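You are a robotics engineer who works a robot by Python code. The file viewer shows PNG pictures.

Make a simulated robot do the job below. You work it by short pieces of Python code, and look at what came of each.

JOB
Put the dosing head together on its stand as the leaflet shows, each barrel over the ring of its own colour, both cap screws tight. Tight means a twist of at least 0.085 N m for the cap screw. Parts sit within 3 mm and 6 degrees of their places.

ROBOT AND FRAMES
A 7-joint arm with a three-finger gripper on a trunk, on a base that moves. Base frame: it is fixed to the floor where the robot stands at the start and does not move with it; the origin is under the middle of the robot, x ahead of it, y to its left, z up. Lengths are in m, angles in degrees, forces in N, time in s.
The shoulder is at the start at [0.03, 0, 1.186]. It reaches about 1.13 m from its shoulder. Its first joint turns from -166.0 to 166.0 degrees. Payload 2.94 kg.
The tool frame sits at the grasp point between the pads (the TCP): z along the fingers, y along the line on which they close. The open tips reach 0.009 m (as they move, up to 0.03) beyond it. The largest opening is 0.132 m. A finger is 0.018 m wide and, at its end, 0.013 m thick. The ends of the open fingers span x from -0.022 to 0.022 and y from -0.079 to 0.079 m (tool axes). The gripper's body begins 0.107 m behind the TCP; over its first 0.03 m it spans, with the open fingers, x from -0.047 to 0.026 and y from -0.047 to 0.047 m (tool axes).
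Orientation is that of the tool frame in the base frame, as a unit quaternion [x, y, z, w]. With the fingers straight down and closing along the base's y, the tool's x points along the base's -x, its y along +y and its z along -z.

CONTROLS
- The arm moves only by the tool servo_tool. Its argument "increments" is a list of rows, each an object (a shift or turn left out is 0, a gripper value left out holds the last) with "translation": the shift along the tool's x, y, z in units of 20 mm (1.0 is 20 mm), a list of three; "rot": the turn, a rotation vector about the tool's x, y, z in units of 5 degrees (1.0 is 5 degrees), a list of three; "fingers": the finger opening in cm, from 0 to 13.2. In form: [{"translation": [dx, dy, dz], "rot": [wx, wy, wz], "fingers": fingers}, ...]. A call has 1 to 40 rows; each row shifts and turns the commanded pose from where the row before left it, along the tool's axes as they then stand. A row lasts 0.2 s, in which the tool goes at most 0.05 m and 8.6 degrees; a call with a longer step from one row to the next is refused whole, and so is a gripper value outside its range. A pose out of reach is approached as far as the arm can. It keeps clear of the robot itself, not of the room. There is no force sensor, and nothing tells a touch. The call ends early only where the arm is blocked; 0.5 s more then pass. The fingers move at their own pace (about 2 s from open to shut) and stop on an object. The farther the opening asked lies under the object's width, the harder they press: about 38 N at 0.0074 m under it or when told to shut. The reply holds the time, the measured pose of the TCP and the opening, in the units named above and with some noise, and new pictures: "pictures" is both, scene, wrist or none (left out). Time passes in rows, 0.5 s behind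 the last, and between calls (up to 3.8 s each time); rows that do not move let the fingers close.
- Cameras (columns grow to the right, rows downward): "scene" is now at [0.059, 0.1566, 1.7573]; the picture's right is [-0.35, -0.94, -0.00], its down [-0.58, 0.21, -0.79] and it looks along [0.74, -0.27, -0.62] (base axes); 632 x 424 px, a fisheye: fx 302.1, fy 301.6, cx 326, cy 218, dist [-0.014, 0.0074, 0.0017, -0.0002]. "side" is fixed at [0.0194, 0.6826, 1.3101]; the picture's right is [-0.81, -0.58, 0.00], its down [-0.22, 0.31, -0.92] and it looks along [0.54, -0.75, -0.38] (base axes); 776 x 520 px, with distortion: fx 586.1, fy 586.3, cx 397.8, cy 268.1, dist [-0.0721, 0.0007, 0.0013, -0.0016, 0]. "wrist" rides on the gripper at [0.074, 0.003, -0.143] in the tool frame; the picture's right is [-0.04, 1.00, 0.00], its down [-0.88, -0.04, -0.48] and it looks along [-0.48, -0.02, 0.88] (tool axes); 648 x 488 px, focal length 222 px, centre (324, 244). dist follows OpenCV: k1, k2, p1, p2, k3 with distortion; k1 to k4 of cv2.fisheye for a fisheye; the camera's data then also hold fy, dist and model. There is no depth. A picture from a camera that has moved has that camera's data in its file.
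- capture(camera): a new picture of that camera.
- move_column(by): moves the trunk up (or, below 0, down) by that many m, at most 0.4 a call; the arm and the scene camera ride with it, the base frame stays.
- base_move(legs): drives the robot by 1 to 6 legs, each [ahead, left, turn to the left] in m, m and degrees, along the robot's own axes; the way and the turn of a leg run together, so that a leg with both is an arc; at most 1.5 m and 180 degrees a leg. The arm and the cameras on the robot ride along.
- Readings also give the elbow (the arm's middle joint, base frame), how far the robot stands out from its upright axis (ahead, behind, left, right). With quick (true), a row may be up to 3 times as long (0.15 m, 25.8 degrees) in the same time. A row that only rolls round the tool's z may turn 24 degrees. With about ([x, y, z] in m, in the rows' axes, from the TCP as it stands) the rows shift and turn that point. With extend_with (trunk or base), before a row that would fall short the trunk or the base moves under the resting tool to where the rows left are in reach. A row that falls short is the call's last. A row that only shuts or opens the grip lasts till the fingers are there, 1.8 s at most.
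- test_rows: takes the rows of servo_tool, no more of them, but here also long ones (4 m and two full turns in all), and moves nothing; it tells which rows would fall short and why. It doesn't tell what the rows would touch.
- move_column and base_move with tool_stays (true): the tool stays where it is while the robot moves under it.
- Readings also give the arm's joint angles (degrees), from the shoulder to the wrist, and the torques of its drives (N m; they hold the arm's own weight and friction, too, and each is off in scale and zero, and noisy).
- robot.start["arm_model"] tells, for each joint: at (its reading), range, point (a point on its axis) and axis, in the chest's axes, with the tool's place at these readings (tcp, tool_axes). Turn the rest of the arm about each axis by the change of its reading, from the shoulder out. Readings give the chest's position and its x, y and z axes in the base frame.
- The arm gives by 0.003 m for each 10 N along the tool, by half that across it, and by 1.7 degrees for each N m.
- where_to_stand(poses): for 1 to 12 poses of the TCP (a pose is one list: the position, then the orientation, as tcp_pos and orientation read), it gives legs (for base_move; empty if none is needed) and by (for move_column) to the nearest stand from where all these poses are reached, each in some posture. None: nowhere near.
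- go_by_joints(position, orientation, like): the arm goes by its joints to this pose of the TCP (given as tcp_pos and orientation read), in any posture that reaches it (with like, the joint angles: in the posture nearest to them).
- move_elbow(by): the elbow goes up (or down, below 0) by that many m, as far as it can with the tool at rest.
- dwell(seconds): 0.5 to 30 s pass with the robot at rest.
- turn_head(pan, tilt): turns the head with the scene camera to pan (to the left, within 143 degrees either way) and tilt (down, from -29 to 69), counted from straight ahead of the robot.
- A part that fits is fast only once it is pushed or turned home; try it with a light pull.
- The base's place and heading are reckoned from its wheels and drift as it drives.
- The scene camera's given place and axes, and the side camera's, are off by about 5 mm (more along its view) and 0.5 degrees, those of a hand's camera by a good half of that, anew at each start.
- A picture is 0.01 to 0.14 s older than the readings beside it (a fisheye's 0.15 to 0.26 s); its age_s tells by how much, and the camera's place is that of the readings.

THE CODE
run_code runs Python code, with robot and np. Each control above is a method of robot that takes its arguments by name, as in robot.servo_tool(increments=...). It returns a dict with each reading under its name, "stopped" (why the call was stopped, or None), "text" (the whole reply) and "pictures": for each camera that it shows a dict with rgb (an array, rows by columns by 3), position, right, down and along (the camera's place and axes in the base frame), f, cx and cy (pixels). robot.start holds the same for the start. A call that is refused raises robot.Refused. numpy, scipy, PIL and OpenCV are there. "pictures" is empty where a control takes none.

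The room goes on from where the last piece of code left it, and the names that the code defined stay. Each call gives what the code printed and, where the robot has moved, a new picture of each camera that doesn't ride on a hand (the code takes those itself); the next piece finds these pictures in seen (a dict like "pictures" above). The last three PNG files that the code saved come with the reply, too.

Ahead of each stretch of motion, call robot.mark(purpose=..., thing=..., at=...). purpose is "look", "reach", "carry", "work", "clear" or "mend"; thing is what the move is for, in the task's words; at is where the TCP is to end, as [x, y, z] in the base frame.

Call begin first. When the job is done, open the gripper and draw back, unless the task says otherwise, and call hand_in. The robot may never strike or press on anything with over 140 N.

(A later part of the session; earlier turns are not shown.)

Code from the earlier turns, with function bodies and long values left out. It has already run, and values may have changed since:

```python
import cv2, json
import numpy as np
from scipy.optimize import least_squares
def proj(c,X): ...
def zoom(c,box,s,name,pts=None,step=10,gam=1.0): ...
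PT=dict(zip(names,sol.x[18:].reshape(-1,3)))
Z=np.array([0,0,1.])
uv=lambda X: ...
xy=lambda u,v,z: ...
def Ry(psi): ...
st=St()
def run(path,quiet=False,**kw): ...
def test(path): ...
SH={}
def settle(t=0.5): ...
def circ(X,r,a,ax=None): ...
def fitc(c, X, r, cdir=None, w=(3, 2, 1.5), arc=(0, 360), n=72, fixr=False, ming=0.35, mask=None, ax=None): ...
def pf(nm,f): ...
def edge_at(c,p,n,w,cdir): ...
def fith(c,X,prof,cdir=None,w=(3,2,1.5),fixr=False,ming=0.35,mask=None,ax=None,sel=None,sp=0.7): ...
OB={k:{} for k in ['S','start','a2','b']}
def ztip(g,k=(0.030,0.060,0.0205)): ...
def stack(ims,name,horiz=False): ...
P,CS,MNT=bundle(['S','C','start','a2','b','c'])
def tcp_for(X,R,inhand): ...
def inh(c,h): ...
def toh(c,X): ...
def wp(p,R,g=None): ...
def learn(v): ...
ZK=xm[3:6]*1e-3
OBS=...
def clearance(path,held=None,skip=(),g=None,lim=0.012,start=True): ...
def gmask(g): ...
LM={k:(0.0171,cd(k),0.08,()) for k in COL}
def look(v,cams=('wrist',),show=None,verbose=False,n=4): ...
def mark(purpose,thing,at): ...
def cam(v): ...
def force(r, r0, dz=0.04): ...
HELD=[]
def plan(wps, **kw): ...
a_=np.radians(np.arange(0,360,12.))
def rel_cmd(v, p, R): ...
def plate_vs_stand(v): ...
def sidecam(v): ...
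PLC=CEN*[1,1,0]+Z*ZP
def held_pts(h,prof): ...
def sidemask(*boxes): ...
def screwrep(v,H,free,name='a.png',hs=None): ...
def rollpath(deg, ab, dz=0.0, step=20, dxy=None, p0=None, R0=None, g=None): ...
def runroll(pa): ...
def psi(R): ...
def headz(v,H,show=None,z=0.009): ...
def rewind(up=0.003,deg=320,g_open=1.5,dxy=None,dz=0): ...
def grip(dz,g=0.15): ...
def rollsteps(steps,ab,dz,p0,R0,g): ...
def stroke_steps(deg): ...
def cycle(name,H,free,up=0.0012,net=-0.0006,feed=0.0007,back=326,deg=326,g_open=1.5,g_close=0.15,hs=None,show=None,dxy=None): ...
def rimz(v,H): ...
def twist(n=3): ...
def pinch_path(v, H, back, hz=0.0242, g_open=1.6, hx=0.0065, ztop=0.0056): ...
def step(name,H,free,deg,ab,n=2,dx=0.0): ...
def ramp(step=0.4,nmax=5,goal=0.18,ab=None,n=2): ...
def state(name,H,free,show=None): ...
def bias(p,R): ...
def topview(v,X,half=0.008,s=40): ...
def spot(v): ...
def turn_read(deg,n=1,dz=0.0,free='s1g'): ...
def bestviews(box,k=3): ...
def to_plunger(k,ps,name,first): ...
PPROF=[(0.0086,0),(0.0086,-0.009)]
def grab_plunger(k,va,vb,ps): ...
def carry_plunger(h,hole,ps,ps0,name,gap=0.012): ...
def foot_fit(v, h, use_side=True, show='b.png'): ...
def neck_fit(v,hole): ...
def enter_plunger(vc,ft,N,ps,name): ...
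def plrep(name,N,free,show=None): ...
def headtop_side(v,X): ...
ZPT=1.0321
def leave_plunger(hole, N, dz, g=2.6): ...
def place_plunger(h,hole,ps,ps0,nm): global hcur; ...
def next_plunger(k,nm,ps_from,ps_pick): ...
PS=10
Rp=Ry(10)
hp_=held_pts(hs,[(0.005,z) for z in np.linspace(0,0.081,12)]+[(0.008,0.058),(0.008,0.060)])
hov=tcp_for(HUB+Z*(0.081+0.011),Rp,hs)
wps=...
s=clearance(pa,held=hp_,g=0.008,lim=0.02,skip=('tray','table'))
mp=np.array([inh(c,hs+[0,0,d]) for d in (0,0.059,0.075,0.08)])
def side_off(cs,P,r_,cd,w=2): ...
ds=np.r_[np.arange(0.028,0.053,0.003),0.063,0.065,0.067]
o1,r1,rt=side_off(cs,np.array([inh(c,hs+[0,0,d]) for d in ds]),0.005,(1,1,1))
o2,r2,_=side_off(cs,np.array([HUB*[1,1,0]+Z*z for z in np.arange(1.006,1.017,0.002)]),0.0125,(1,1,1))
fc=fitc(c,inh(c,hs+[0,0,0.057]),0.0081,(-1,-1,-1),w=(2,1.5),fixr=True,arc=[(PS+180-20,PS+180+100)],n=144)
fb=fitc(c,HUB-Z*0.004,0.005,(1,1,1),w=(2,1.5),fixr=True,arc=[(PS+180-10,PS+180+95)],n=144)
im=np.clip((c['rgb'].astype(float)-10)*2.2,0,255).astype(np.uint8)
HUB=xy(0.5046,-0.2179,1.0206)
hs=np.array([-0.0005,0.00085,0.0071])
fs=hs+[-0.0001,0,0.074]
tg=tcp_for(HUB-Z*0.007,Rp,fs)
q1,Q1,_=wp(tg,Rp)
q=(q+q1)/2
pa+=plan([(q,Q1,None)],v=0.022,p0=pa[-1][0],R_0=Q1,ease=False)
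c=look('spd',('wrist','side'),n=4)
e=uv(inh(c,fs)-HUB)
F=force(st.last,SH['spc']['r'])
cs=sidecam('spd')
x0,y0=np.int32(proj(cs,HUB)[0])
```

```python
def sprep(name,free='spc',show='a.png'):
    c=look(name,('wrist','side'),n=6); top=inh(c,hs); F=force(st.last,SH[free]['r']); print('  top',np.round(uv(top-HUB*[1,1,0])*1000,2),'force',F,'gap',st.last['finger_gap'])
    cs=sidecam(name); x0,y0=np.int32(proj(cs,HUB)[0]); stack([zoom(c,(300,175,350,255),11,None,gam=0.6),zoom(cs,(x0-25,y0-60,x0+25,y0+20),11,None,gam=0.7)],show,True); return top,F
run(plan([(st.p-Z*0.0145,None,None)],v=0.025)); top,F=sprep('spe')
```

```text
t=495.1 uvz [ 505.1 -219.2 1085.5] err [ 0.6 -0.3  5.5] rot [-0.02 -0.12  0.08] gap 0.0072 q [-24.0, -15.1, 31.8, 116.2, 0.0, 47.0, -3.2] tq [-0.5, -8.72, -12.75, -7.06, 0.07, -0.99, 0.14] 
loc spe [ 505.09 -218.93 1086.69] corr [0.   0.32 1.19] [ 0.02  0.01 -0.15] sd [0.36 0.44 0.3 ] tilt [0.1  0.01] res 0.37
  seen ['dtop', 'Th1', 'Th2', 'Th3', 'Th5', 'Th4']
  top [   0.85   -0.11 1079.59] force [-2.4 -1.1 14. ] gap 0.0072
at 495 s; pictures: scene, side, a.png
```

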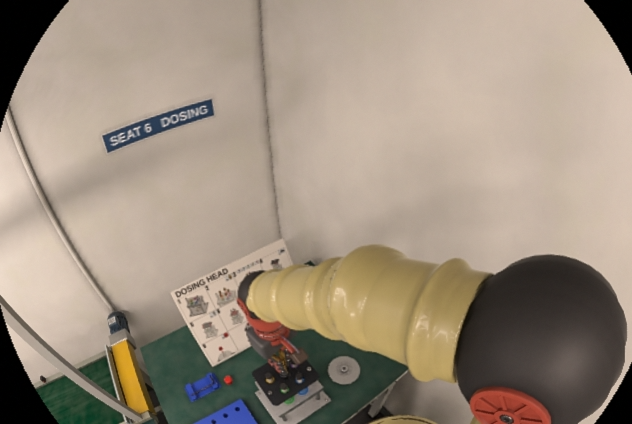

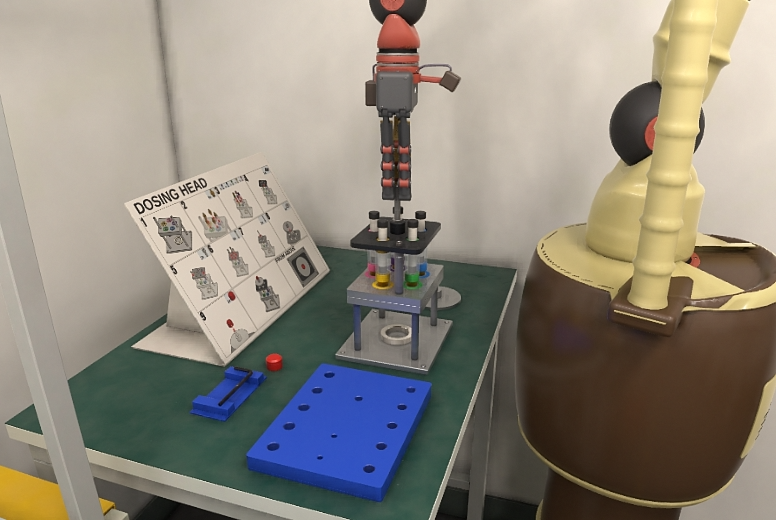

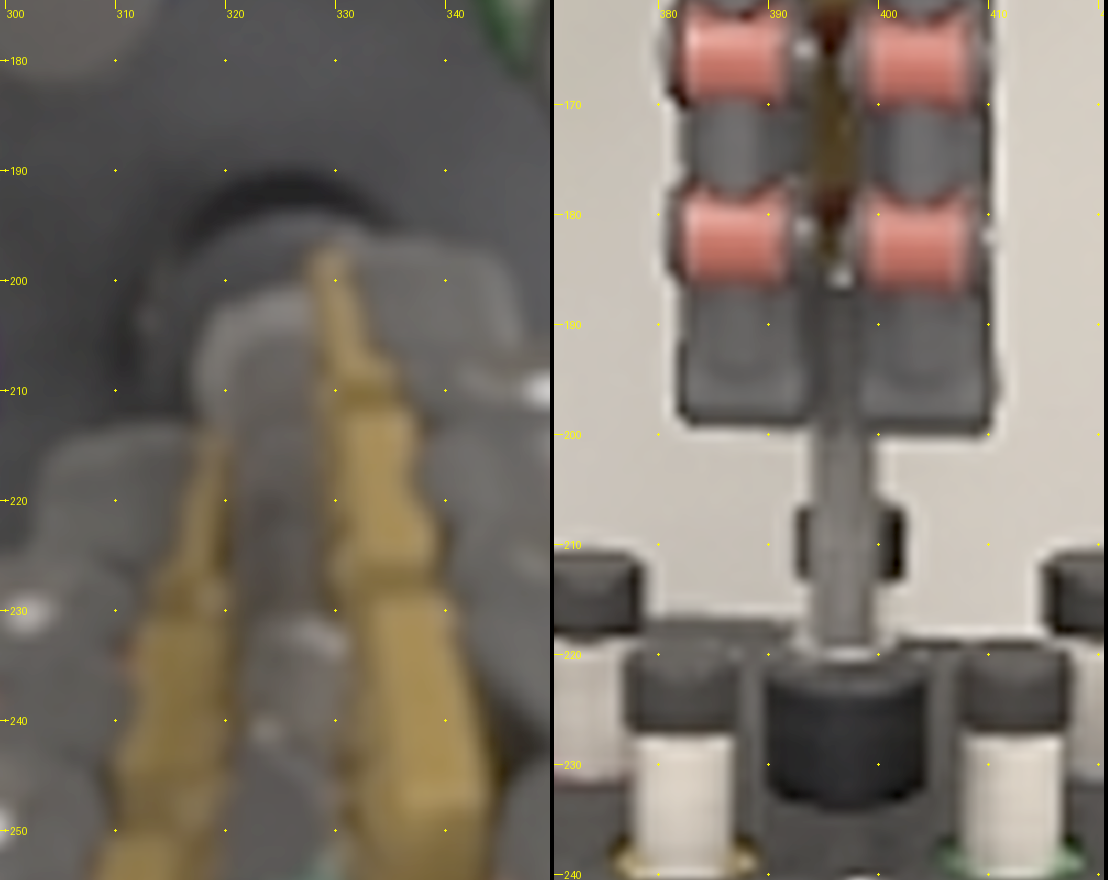

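```python
run(plan([(st.p-Z*0.0035,None,None)],v=0.02)); top,F=sprep('spf')
def sshift(v1,v2,box):
    x0,y0,x1,y1=box; a=cv2.cvtColor(SH[v1]['side']['rgb'],cv2.COLOR_RGB2GRAY).astype(np.float32); b=cv2.cvtColor(SH[v2]['side']['rgb'],cv2.COLOR_RGB2GRAY).astype(np.float32)
    yy,xx=np.mgrid[y0:y1,x0:x1].astype(np.float32); from scipy.ndimage import map_coordinates
    f=lambda x:(map_coordinates(b,[yy+x[1],xx+x[0]],order=3)*x[2]-a[y0:y1,x0:x1]).ravel()
    return np.round(least_squares(f,[0,0,1.],diff_step=None,x_scale=[1,1,.1],jac='3-point',loss='soft_l1',f_scale=5).x,2)
print('fingers',sshift('spe','spf',(380,175,412,203)),'collar',sshift('spe','spf',(391,216,403,223)),'hub',sshift('spe','spf',(388,226,406,237)))
ims=[zoom(sidecam(v),(384,208,410,236),18,None,gam=0.6,step=5) for v in ('spc','spe','spf')]; stack(ims,'b.png',True)
```

```text
t=495.6 uvz [ 505.5 -218.3 1085. ] err [0.9 0.6 8.5] rot [-0.03 -0.24 -0.04] gap 0.0072 q [-24.2, -15.1, 31.9, 116.3, -0.1, 46.6, -2.8] tq [-1.4, -5.25, -9.91, -5.89, 0.3, -1.16, 0.12] 
loc spf [ 505.26 -218.62 1085.36] corr [-0.22 -0.3   0.36] [-0.07  0.03 -0.04] sd [0.38 0.49 0.29] tilt [ 0.2  -0.09] res 0.29
  seen ['dtop', 'Th1', 'Th2', 'Th3', 'Th5', 'Th4']
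  top [   1.03    0.2  1078.26] force [-3.1 -2.4 20.9] gap 0.0072
fingers [0.09 0.77 1.  ] collar [-0.05  0.62  1.03] hub [-0. -0.  1.]
at 496 s; pictures: scene, side, a.png, b.png
```

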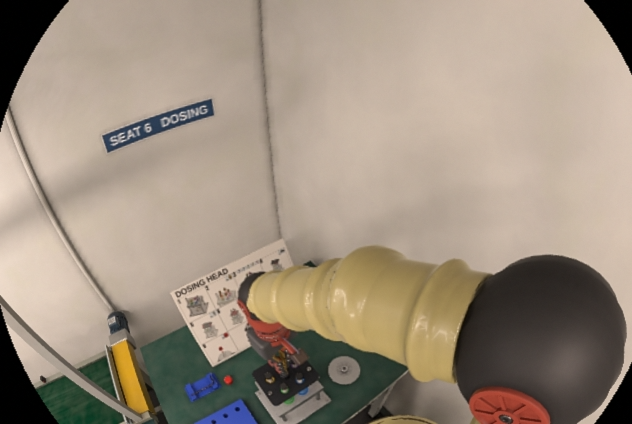

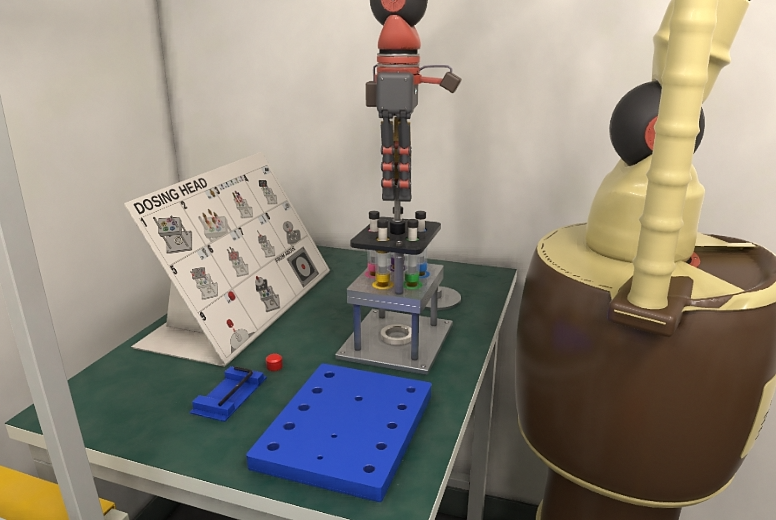

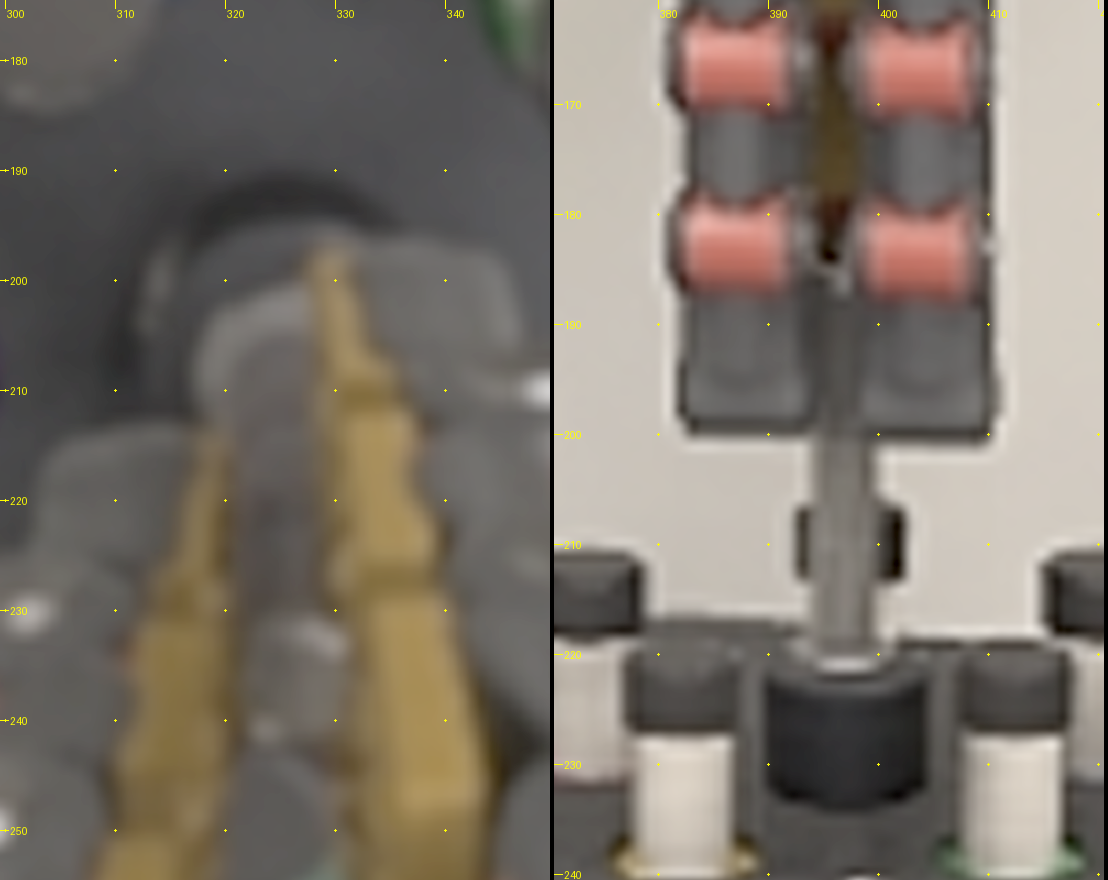

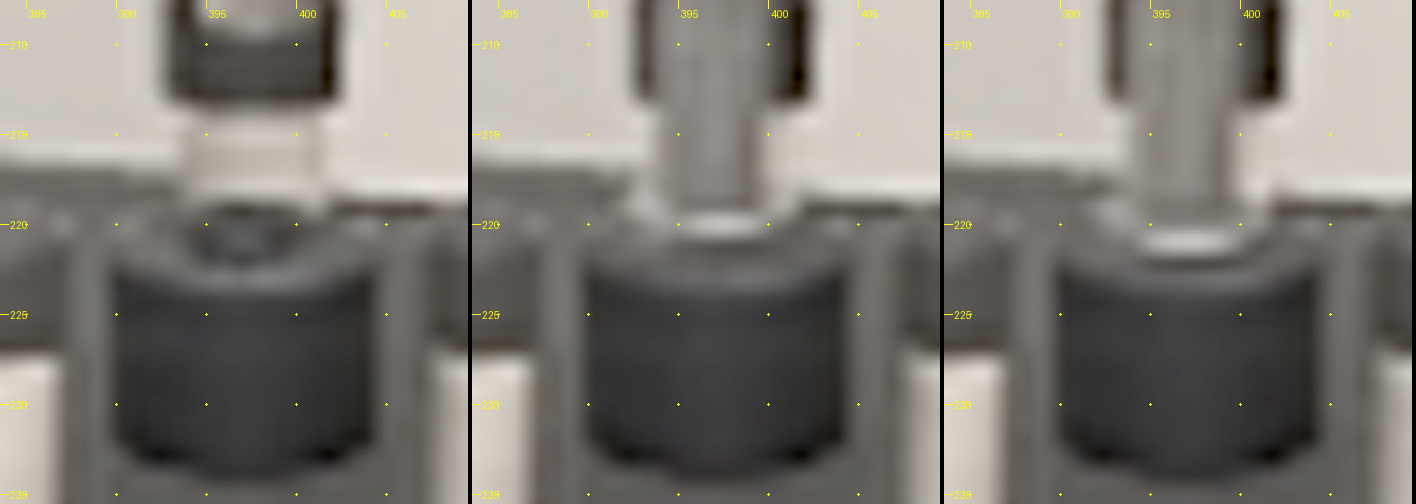

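```python
run(plan([(st.p-Z*0.004,None,None)],v=0.02)); top,F=sprep('spg')
print('fingers',sshift('spf','spg',(380,175,412,203)),'collar',sshift('spf','spg',(391,216,403,223)),'hub',sshift('spf','spg',(388,226,406,237)))
ims=[zoom(sidecam(v),(384,208,410,236),18,None,gam=0.6,step=5) for v in ('spe','spf','spg')]; stack(ims,'b.png',True)
```

```text
t=496.3 uvz [ 505.6 -218.3 1084.9] err [ 1.1  0.6 12.4] rot [-0.03 -0.24 -0.04] gap 0.0068 q [-24.2, -15.0, 32.0, 116.2, -0.2, 46.5, -2.8] tq [-0.99, -2.07, -6.51, -3.79, 0.51, -1.71, 0.05] 
loc spg [ 505.6  -218.6  1085.23] corr [-0.01 -0.34  0.33] [-0.08  0.01 -0.07] sd [0.35 0.52 0.3 ] tilt [ 0.22 -0.1 ] res 0.31
  seen ['dtop', 'Th1', 'Th2', 'Th3', 'Th5', 'Th4']
  top [   1.37    0.21 1078.13] force [-4.9 -3.3 30.2] gap 0.0068
fingers [-0.04  0.02  1.  ] collar [-0.01  0.02  1.01] hub [ 0.   -0.01  1.  ]
at 496 s; pictures: scene, side, a.png, b.png
```

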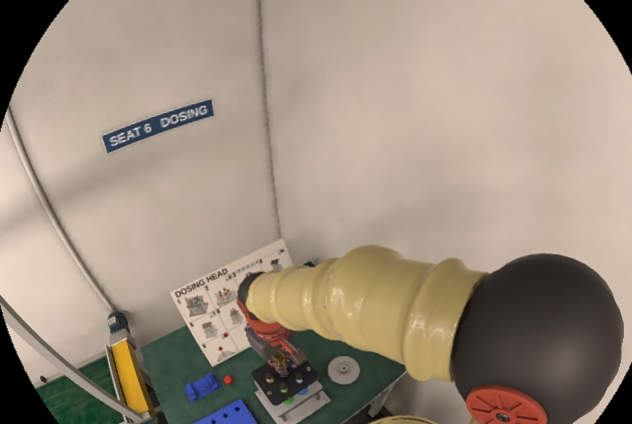

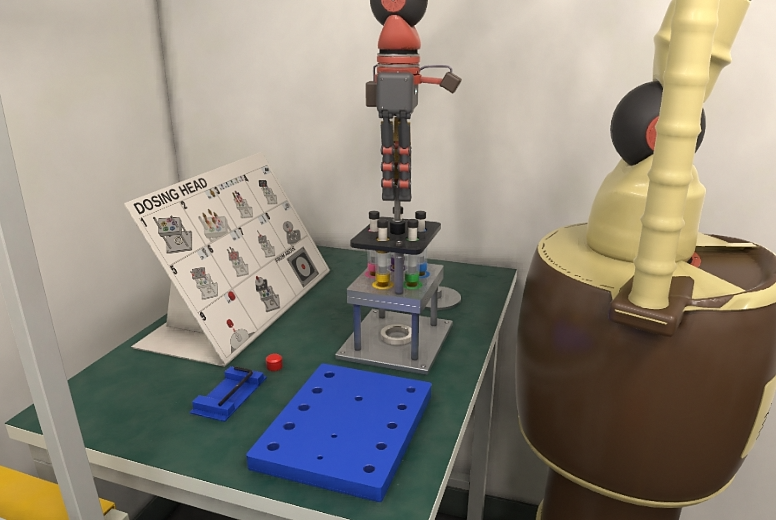

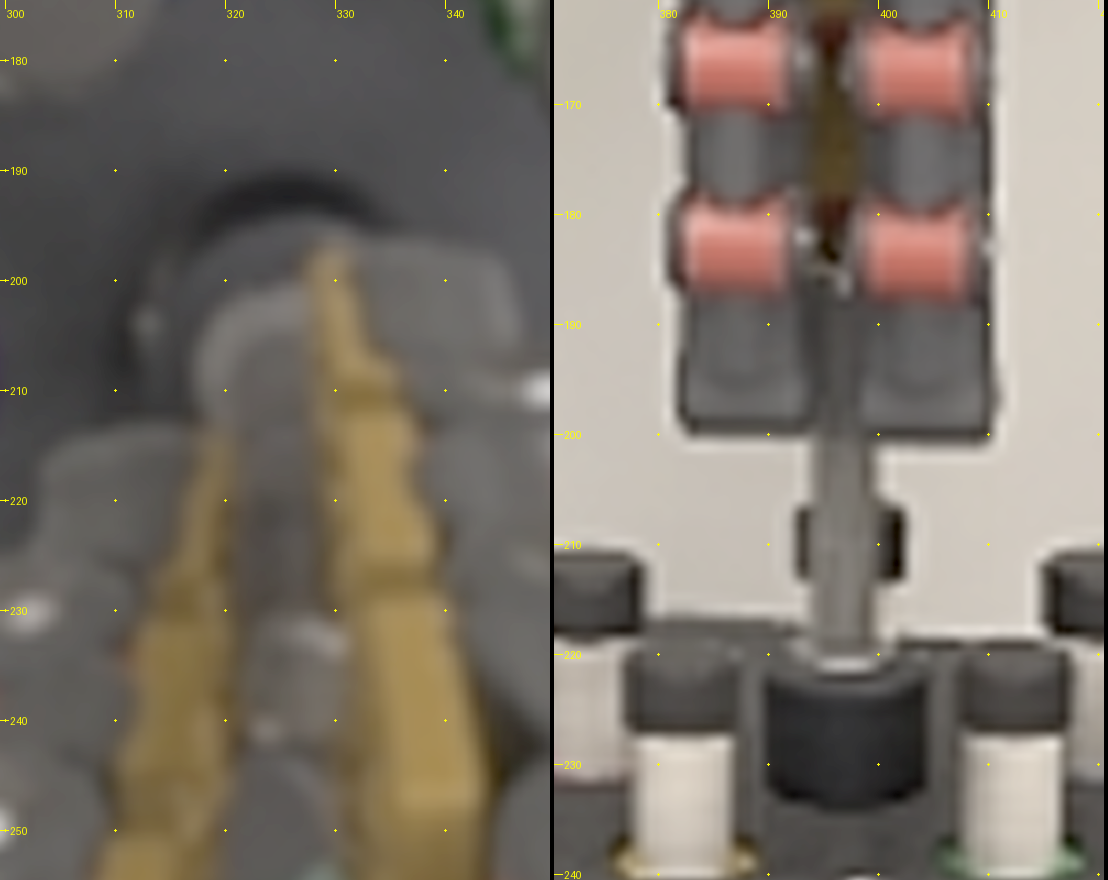

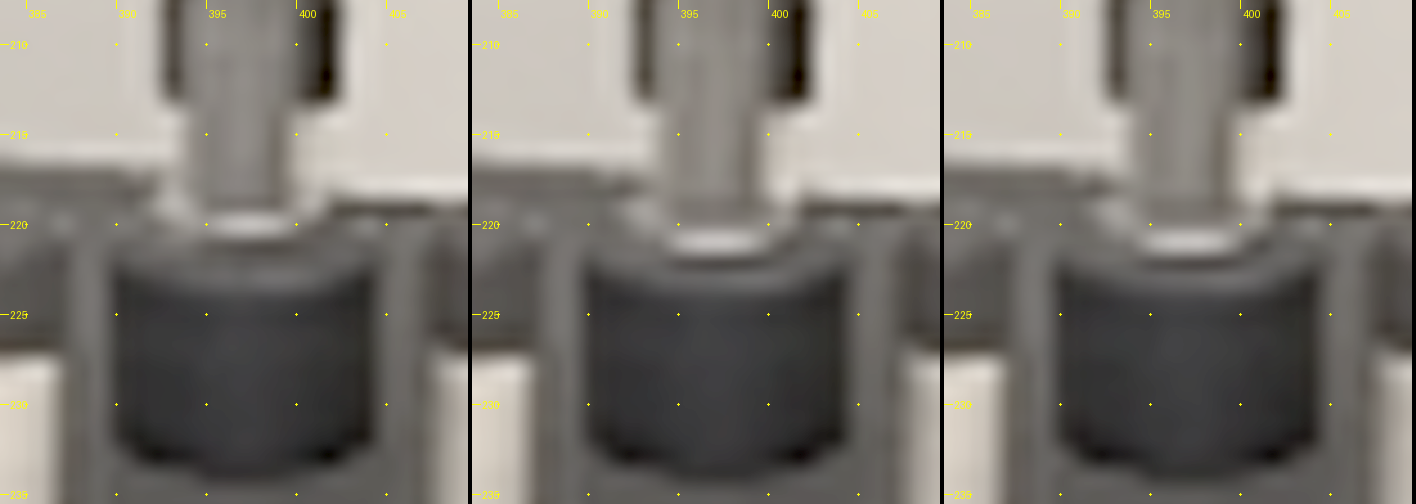

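```python
run(plan([(st.p+Z*0.0152,None,None)],v=0.035)); top,F=sprep('sph')
print('fingers',sshift('spg','sph',(380,175,412,203)),'collar',sshift('spg','sph',(391,216,403,223)))
```

```text
t=497.5 uvz [ 505.5 -218.2 1084.9] err [ 1.   0.7 -2.8] rot [-0.13 -0.11 -0.03] gap 0.0068 q [-24.2, -15.6, 31.8, 116.7, -0.2, 46.7, -2.8] tq [-1.16, -14.93, -19.43, -11.19, 0.25, 0.58, 0.11] 
loc sph [ 505.36 -218.44 1085.3 ] corr [-0.16 -0.21  0.4 ] [-0.04  0.02 -0.05] sd [0.37 0.44 0.28] tilt [ 0.08 -0.17] res 0.3
  seen ['dtop', 'Th1', 'Th2', 'Th3', 'Th5', 'Th4']
  top [   1.11    0.36 1078.2 ] force [ 2.7 -1.5 -5.7] gap 0.0068
fingers [-0.01  0.    1.  ] collar [-0.02 -0.02  0.99]
at 498 s; pictures: scene, side, a.png
```

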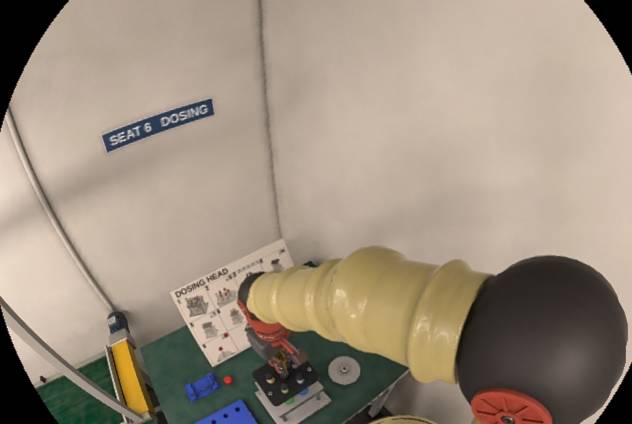

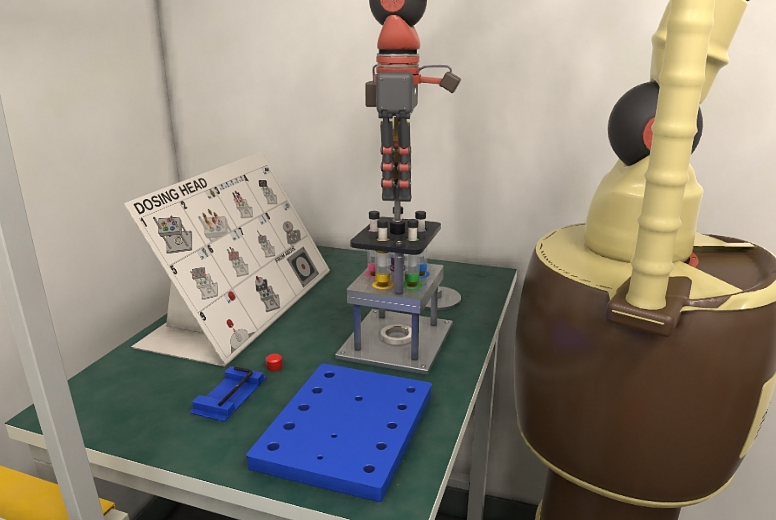

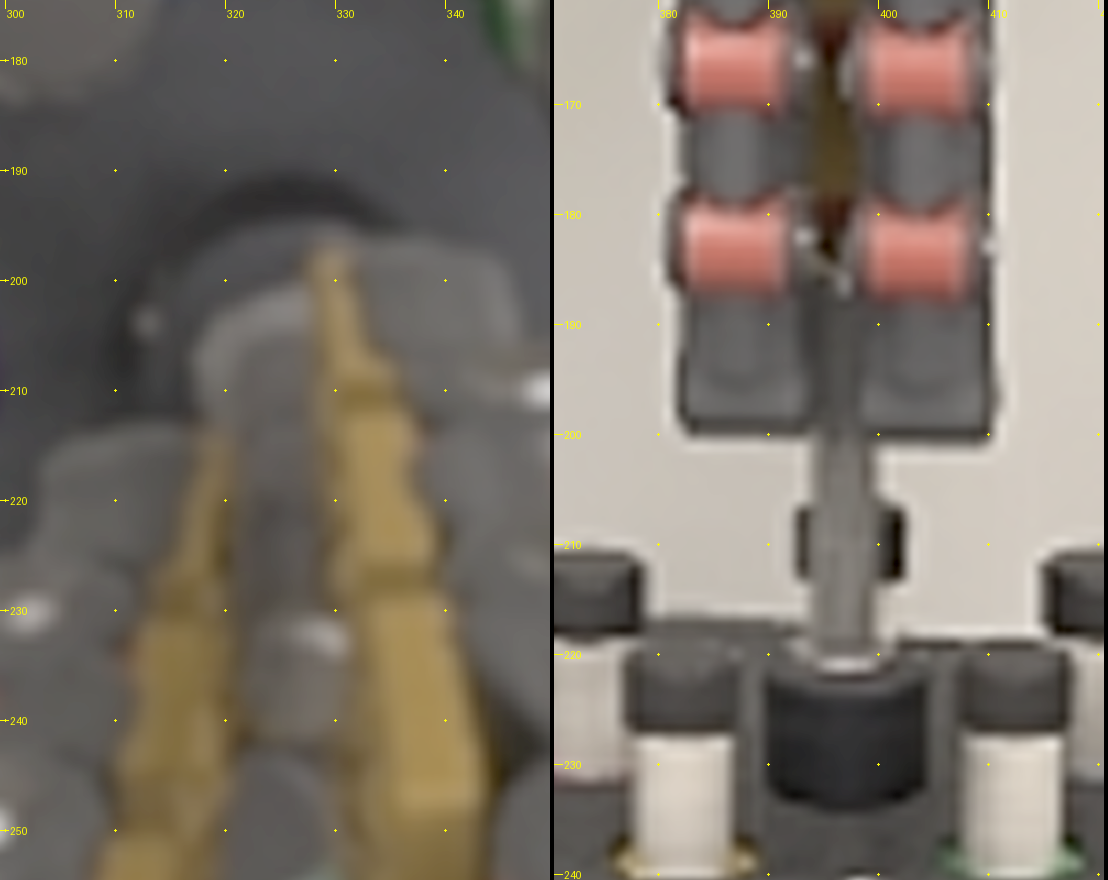

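```python
p=st.p-Z*0.0026; mark('clear','spindle',p+Z*0.04); run([(p,st.R,st.g),(p,st.R,3.8),(p,st.R,3.8)]); HELD[:]=[]
c=look('spi',('wrist','side'),n=8); print('force',force(st.last,SH['spc']['r']))
ZST=1.0782; ST=HUB*[1,1,0]+Z*ZST
f=fitc(c,ST,0.005,(-1,-1,-1),w=(2.5,1.5)); pf('top',f); f2=fitc(c,HUB+Z*0.002,0.008,(-1,-1,-1),w=(2.5,1.5),arc=[(PS+180-120,PS+180+120)]); pf('collar',f2)
cs=sidecam('spi'); x0,y0=np.int32(proj(cs,HUB)[0])
stack([zoom(c,(295,180,355,255),11,None,gam=0.6,pts=np.r_[f['e'],f2['e']]),zoom(cs,(x0-25,y0-60,x0+25,y0+20),11,None,gam=0.7)],'a.png',True)
ims=[]
D0=PT['dtop']; L_=sorted([(np.linalg.norm(CS[v]['position']-D0),v) for v in CS if v in SH and 'wrist' in SH[v] and 'dtop' in OB.get(v,{})]); print([(round(d,3),v,np.round(uv(CS[v]['position']-D0),2).tolist()) for d,v in L_[:8]])
for d,v in L_[:1]+L_[5:6]+[(0,'spc')]:
    cc=cam(v); x0,y0=np.int32(proj(cc,D0)[0]); ims.append(zoom(cc,(x0-45,y0-45,x0+45,y0+45),5.5,None,pts=proj(cc,np.r_[circ(D0*[1,1,0]+Z*0.8205,0.011,a_),circ(D0,0.0527,a_)])))
stack(ims,'b.png',True)
```

```text
t=499.0 uvz [ 505.6 -217.5 1085.2] err [1.1 1.4 0.1] rot [-0.13 -0.11 -0.03] gap 0.0379 q [-24.3, -15.5, 31.9, 116.7, -0.2, 46.6, -2.7] tq [0.14, -12.76, -17.69, -10.68, -0.12, -0.19, 0.09] 
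loc spi [ 505.09 -217.63 1084.9 ] corr [-0.54 -0.1  -0.3 ] [-0.08  0.04 -0.04] sd [0.43 0.46 0.28] tilt [ 0.07 -0.2 ] res 0.33
  seen ['dtop', 'Th1', 'Th2', 'Th3', 'Th5', 'Th4']
force [-0.1  0.1  0.4]
top [ 505.72 -217.01 1078.2 ] r=5.37 rms=0.17 n=58 px=[325.89 236.41]
collar [ 505.09 -217.53 1022.6 ] r=8.58 rms=0.15 n=48 px=[325.36 209.71]
[(np.float64(0.245), 'plb', [0.17, -0.03, 0.17]), (np.float64(0.27), 'pla', [0.17, -0.03, 0.21]), (np.float64(0.28), 'bgb', [0.14, 0.13, 0.21]), (np.float64(0.305), 'bga', [0.14, 0.13, 0.24]), (np.float64(0.329), 'l', [-0.04, 0.16, 0.29]), (np.float64(0.329), 'k', [-0.04, 0.16, 0.29]), (np.float64(0.33), 'j', [-0.04, 0.16, 0.29]), (np.float64(0.331), 'i', [-0.04, 0.16, 0.29])]
at 499 s; pictures: scene, side, a.png, b.png
```

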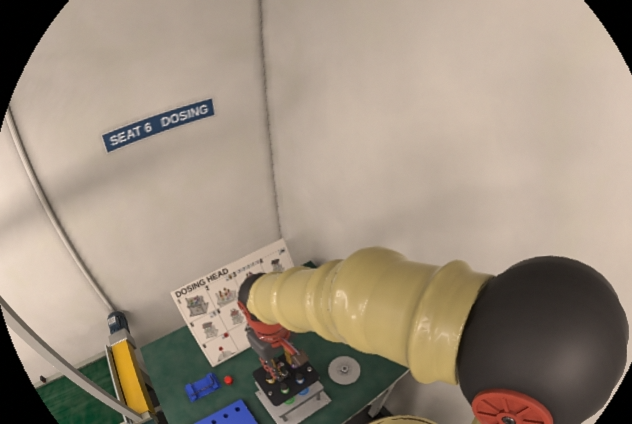

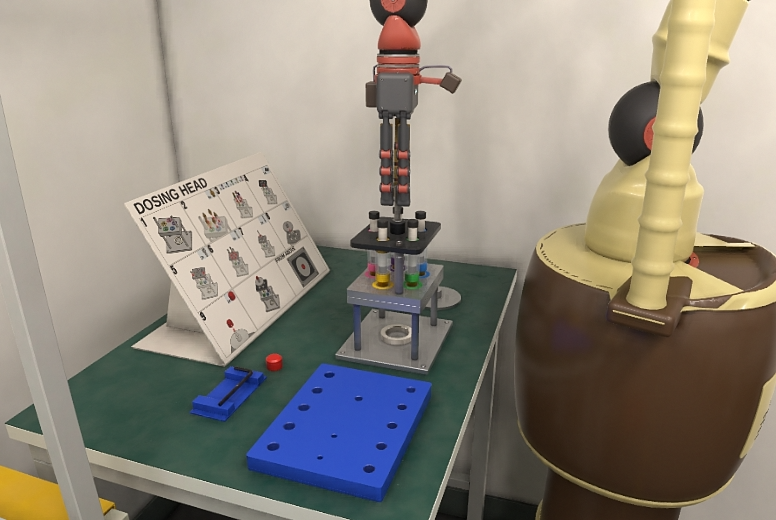

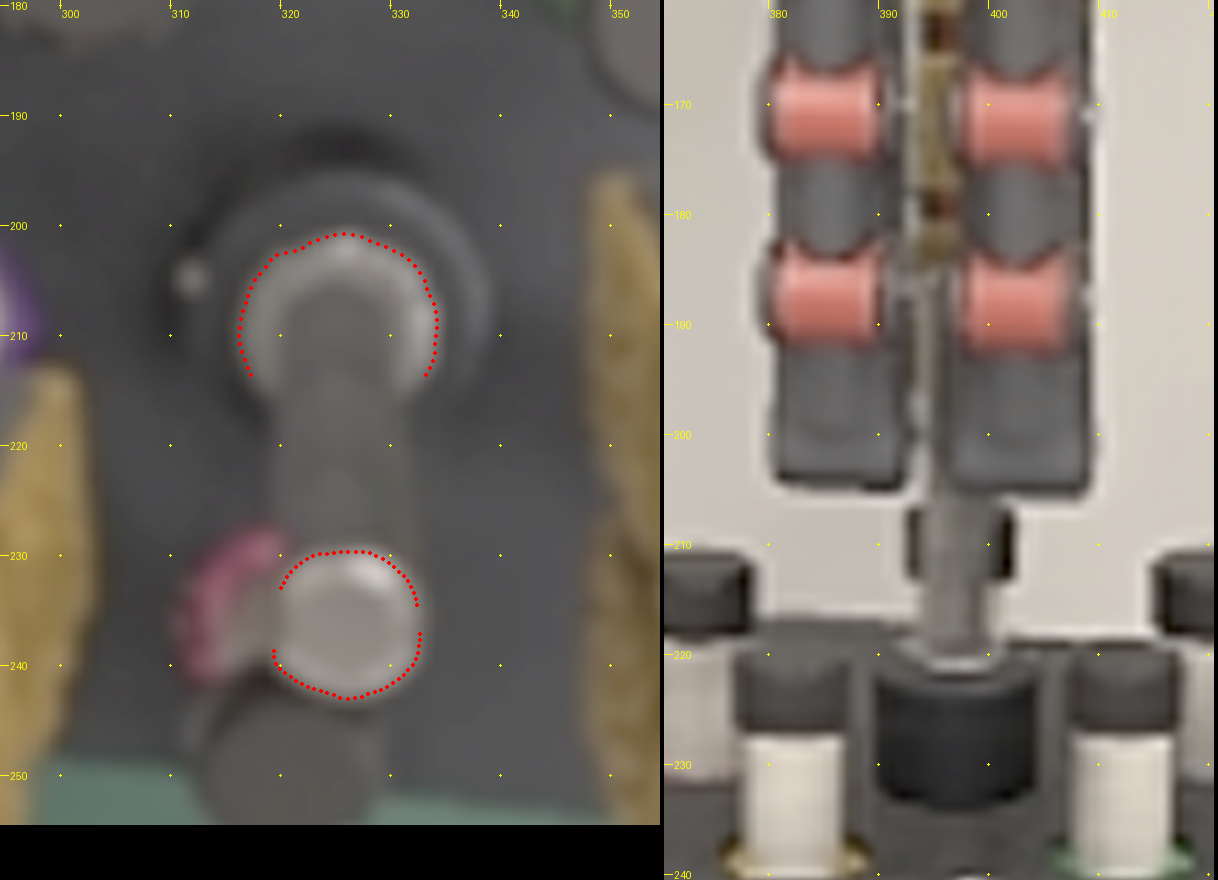

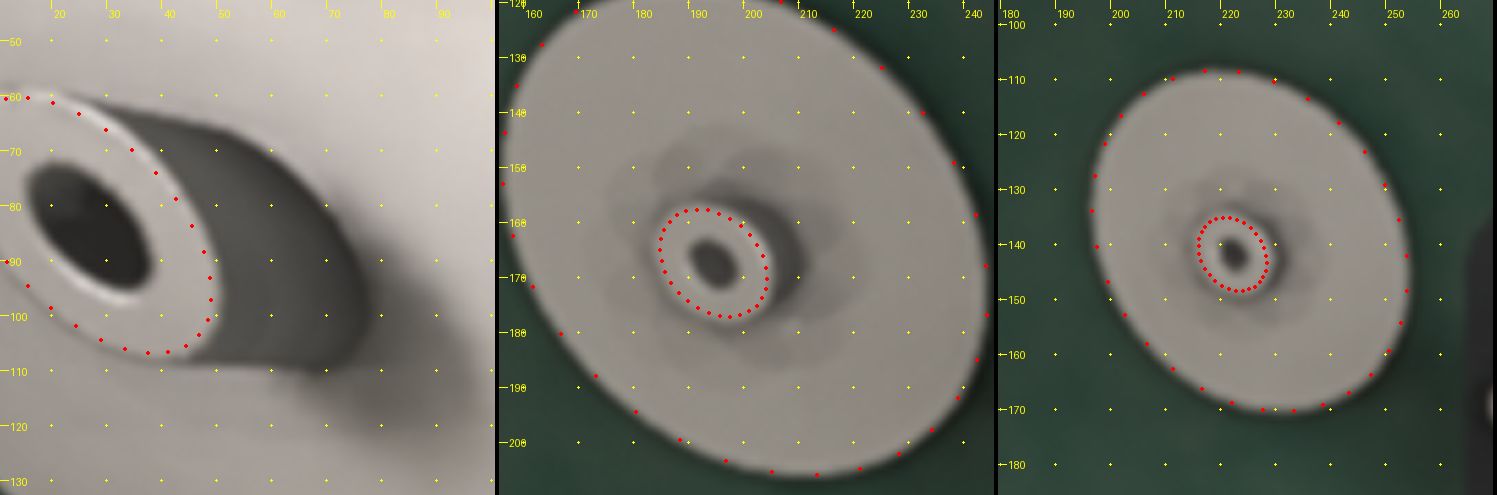

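```python
ST=xy(0.5055,-0.2173,1.0782); OBS['spindle']=('c',ST,0.0055,1.02,1.0785)
DH=PT['dtop']*[1,1,0]+Z*0.8205; PS=10; Rg=Ry(PS); print('tip',ztip(0.038,ZK),ztip(0.023,ZK),'elbow',uv(np.array(st.last['elbow'])))
HD=0.0163
tg=tcp_for(DH,Rg,[0,0.0004,HD]); hov=tg+Z*0.022
pa=plan([(st.p+Z*0.040,None,None),wp(xy(0.497,-0.30,1.125),Rg),wp(xy(0.487,-0.400,1.03),Rg),wp(hov+Z*0.05,Rg),wp(hov,Rg)],v=0.22,w=41,blend=0.016)
s=clearance(pa,lim=0.04); assert min([v[0] for v in s.values()]+[99])>5
print(test(pa))
mark('reach','disc',tg); run(pa); settle(); c=look('dia',('wrist','side'),n=8); learn('dia')
gm=gmask(st.last['finger_gap']); msk=lambda e:gm[np.int32(e[:,1]+.5),np.int32(e[:,0]+.5)]==0
f=fitc(c,PT['dtop'],0.0527,(-1,-1,-1),w=(3.5,2,1.5),mask=msk,n=144); pf('rim',f); f2=fitc(c,DH-Z*0.001,0.0055,(1,1,1),w=(2.5,1.5)); pf('bore',f2)
zoom(c,(240,130,410,300),5,'a.png',pts=np.r_[f['e'],f2['e'],proj(c,circ(DH,0.012,a_))])
```

```text
tip 0.030060679374340343 0.0296168222228268 elbow [ 0.1683 -0.2595  1.6059]
  clearance {'spindle': (np.float64(9.4), 1), 'dischub': (np.float64(10.3), 11), 'disc': (np.float64(23.7), 11), 'plhg': (np.float64(28.3), 0), 'plhy': (np.float64(28.3), 0), 'plhv': (np.float64(28.3), 0), 'table': (np.float64(30.7), 11), 'plhb': (np.float64(33.4), 0), 'plhp': (np.float64(35.0), 0), 'platehub': (np.float64(37.6), 0)} rows 12
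every row is in reach
None
t=502.4 uvz [ 484.1 -408.7  859.8] err [-0.8  0.5  1. ] rot [-0.11  0.12  0.09] gap 0.0379 q [5.3, 4.1, 48.8, 110.3, 0.0, 16.5, -32.5] tq [-0.47, -18.71, -17.92, -5.26, -0.18, -0.23, 0.12] 
t=502.9 uvz [ 484.  -408.6  859.8] err [-0.9  0.5  1. ] rot [-0.    0.    0.09] gap 0.0379 q [5.3, 4.1, 48.8, 110.3, 0.1, 16.5, -32.5] tq [0.16, -18.72, -18.2, -5.41, -0.07, -0.13, 0.07] 
loc dia [ 483.   -409.71  859.56] corr [-1.   -1.07 -0.24] [-0.01  0.01 -0.  ] sd [0.67 0.49 0.66] tilt [-0.01 -0.01] res 0.79
  seen ['dtop']
  off [-1.34  1.42  1.08] [-0.04  0.22  0.43] pred [0.6  2.01 0.32]
rim [ 485.13 -408.47  804.33] r=52.59 rms=0.09 n=91 px=[326.06 214.67]
bore [ 485.44 -408.36  819.5 ] r=5.14 rms=0.13 n=72 px=[326.22 221.29]
at 503 s; pictures: scene, side, a.png
```

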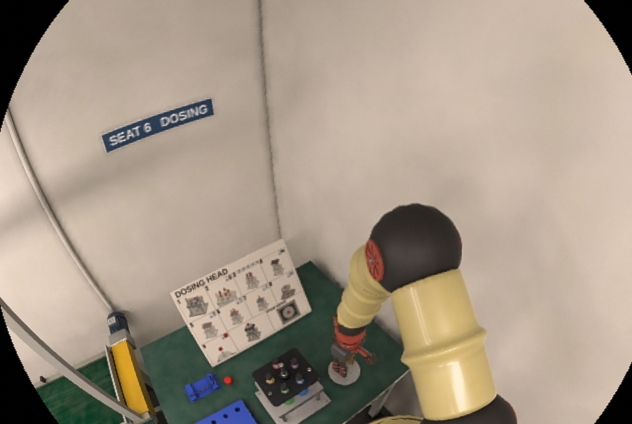

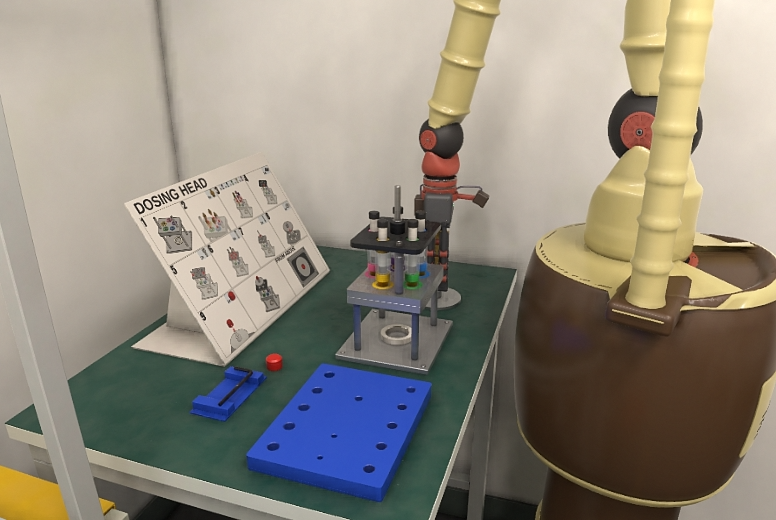

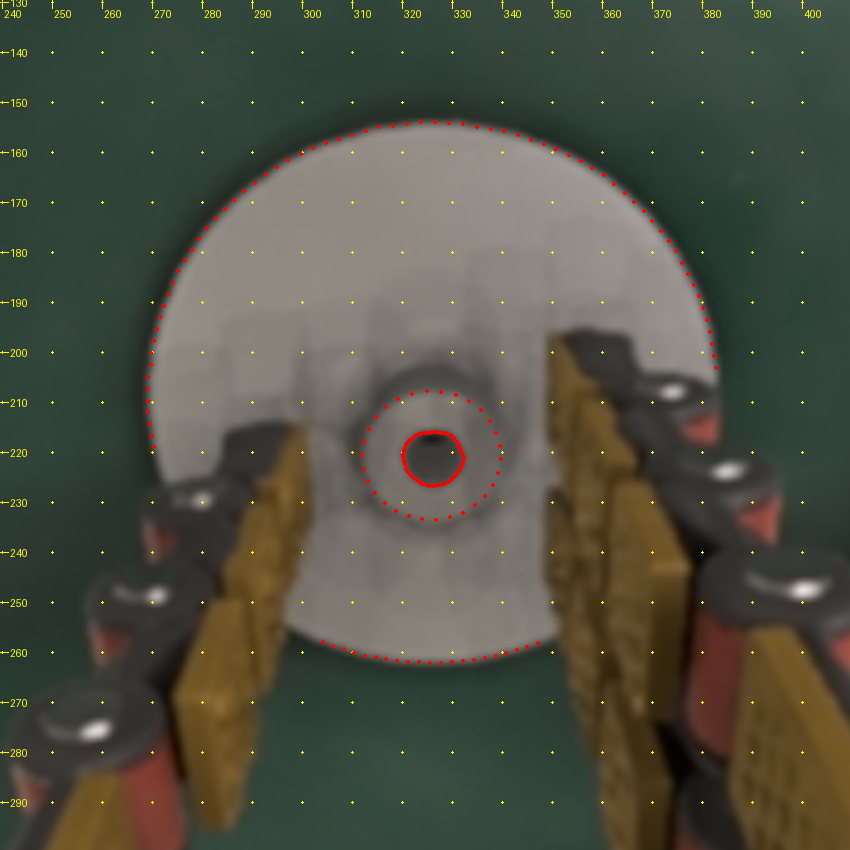

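```python
D0=xy(0.48515,-0.40845,0.8043); DH=D0*[1,1,0]+Z*0.8205
tg=tcp_for(DH,Rg,[-0.0004,0.0003,0.0158]); q,Q=rel_cmd('dia',tg,Rg); q1,Q1,_=wp(tg,Rg); print(uv(q-q1)*1000); q=q*0.6+q1*0.4
pa=plan([(q+Z*0.007,Q1,3.8),(q,Q1,3.8)],v=0.045)+[(q,Q1,1.5)]*2; clearance(pa[:-2],lim=0.008)
mark('reach','disc',tg); run(pa); c=look('dib',('wrist','side'),n=8); print('force',force(st.last,SH['dia']['r']))
def disc_in_hand(v,h0,show=None):
    c=cam(v); gm=gmask(SH[v]['r']['finger_gap']); msk=lambda e:gm[np.int32(e[:,1]+.5),np.int32(e[:,0]+.5)]==0
    f=fitc(c,inh(c,h0),0.0526,(-1,-1,-1),w=(3.5,2,1.5),mask=msk,n=144); f2=fitc(c,inh(c,h0-[0,0,0.0152]),0.0052,(1,1,1),w=(2.5,1.5))
    print('rim in hand',toh(c,f['X'])*1000,'r %.2f'%(f['r']*1000),f['n'],round(f['rms'],2),'| bore',toh(c,f2['X'])*1000,'r %.2f'%(f2['r']*1000),f2['n'])
    if show: zoom(c,(240,130,410,300),5,show,pts=np.r_[f['e'],f2['e']])
    return f,f2
hd=toh(c,D0); f,f2=disc_in_hand('dib',hd,'a.png')
```

```text
[ 0.374   0.1475 -0.1501]
  clearance {'disc': (np.float64(1.2), 4), 'dischub': (np.float64(6.5), 4)} rows 5
t=505.8 uvz [ 487.7 -408.   836.2] err [ 2.6  0.7 -0. ] rot [0.01 0.23 0.09] gap 0.0227 q [4.8, 7.2, 50.3, 108.2, -0.1, 14.2, -31.9] tq [-0.47, -19.87, -18.48, -5.34, -0.18, -0.44, 0.17] 
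loc dib [ 485.13 -408.96  835.9 ] corr [-2.53 -0.95 -0.3 ] [-0.01  0.01  0.  ] sd [0.52 0.33 0.71] tilt [-0.24  0.01] res 0.56
  seen ['dtop']
force [-0.8 -0.1 -0.3]
rim in hand [-0.25    0.3582 31.5954] r 52.83 97 0.1 | bore [-0.5665  0.4252 16.3942] r 5.34 72
at 506 s; pictures: scene, side, a.png
```

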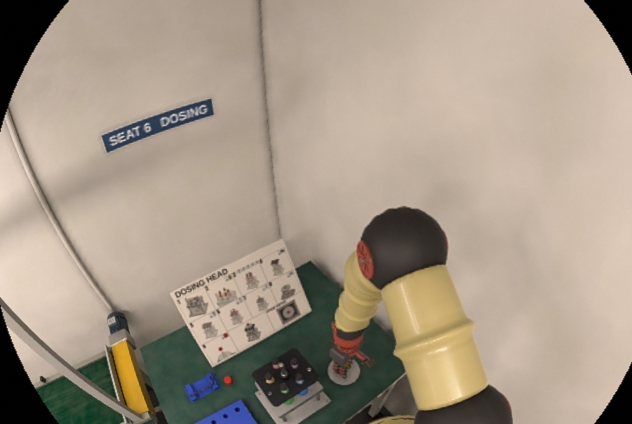

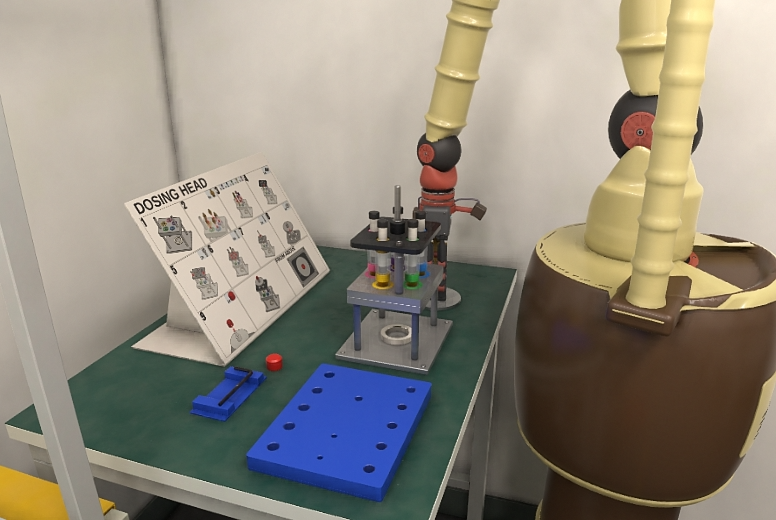

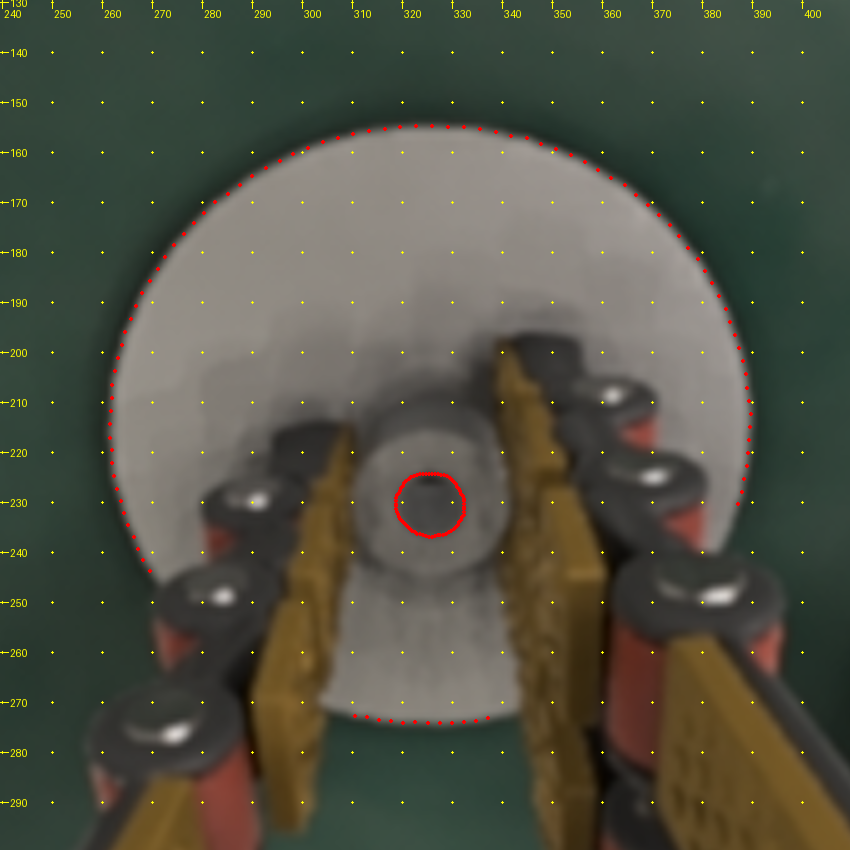

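```python
hd=np.array([-0.0003,0.00037,0.0313]); fd=hd+[0,0,0.006]
hp_=held_pts(hd,[(0.053,0),(0.053,0.006),(0.04,0.006),(0.027,0.006),(0.014,0.006),(0.006,0.006)])
LM.pop('dtop'); OBS.pop('disc'); OBS.pop('dischub'); Rp=Ry(10)
hov=tcp_for(ST+Z*0.015,Rp,fd); print(uv(hov))
wps=[(st.p+Z*0.05,None,None),wp(xy(0.487,-0.395,1.04),Rp),wp(xy(0.497,-0.315,1.14),Rp),wp(hov*[1,1,0]+Z*1.14,Rp),wp(hov,Rp)]
pa=plan(wps,v=0.2,w=41,blend=0.02); s=clearance(pa,held=hp_,g=0.023,lim=0.04,skip=('table',)); assert min([v[0] for v in s.values()]+[99])>9
mark('carry','disc',tcp_for(ST*[1,1,0]+Z*ZPT,Rp,fd)); run(pa); settle(); HELD[:]=[hp_]
c=look('dic',('wrist','side'),n=10); learn('dic'); cs=sidecam('dic')
f,f2=disc_in_hand('dic',hd)
x0,y0=np.int32(proj(cs,ST)[0])
zoom(cs,(x0-45,y0-45,x0+45,y0+45),11,'a.png',gam=0.7,pts=np.r_[proj(cs,circ(inh(c,hd),0.0526,a_)),proj(cs,circ(ST,0.005,a_[::3]))])
zoom(c,(200,90,500,300),4.5,'b.png',step=20,pts=np.r_[f['e'],f2['e']])
```

```text
[ 0.5053 -0.2177  1.1305]
  clearance {'spindle': (np.float64(14.7), 13)} rows 14
t=509.6 uvz [ 506.4 -214.8 1131.1] err [1.1 2.9 0.6] rot [ 0.11 -0.12  0.09] gap 0.0227 q [-24.3, -16.9, 28.0, 115.6, 0.2, 53.0, -3.1] tq [0.42, -12.94, -18.27, -11.56, -0.07, -0.12, 0.08] 
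t=510.1 uvz [ 506.3 -214.8 1131.1] err [1.  2.9 0.6] rot [ 0.11 -0.12  0.09] gap 0.0227 q [-24.3, -16.9, 28.0, 115.6, 0.2, 53.0, -3.0] tq [0.26, -12.34, -18.29, -12.02, -0.08, -0.16, 0.07] 
loc dic [ 506.01 -215.15 1130.78] corr [-0.27 -0.35 -0.32] [-0.13  0.02  0.  ] sd [0.46 0.61 0.7 ] tilt [ 0.1  -0.02] res 0.24
  seen ['Th1', 'Th2', 'Th3', 'Th5', 'Th4']
  off [-0.03  4.12  0.39] [-0.24  0.08  0.37] pred [-0.77  1.55  0.13]
rim in hand [-0.0416  0.3588 31.2996] r 52.66 82 0.16 | bore [-0.3994  0.5109 16.1001] r 5.21 72
at 510 s; pictures: scene, side, a.png, b.png
```

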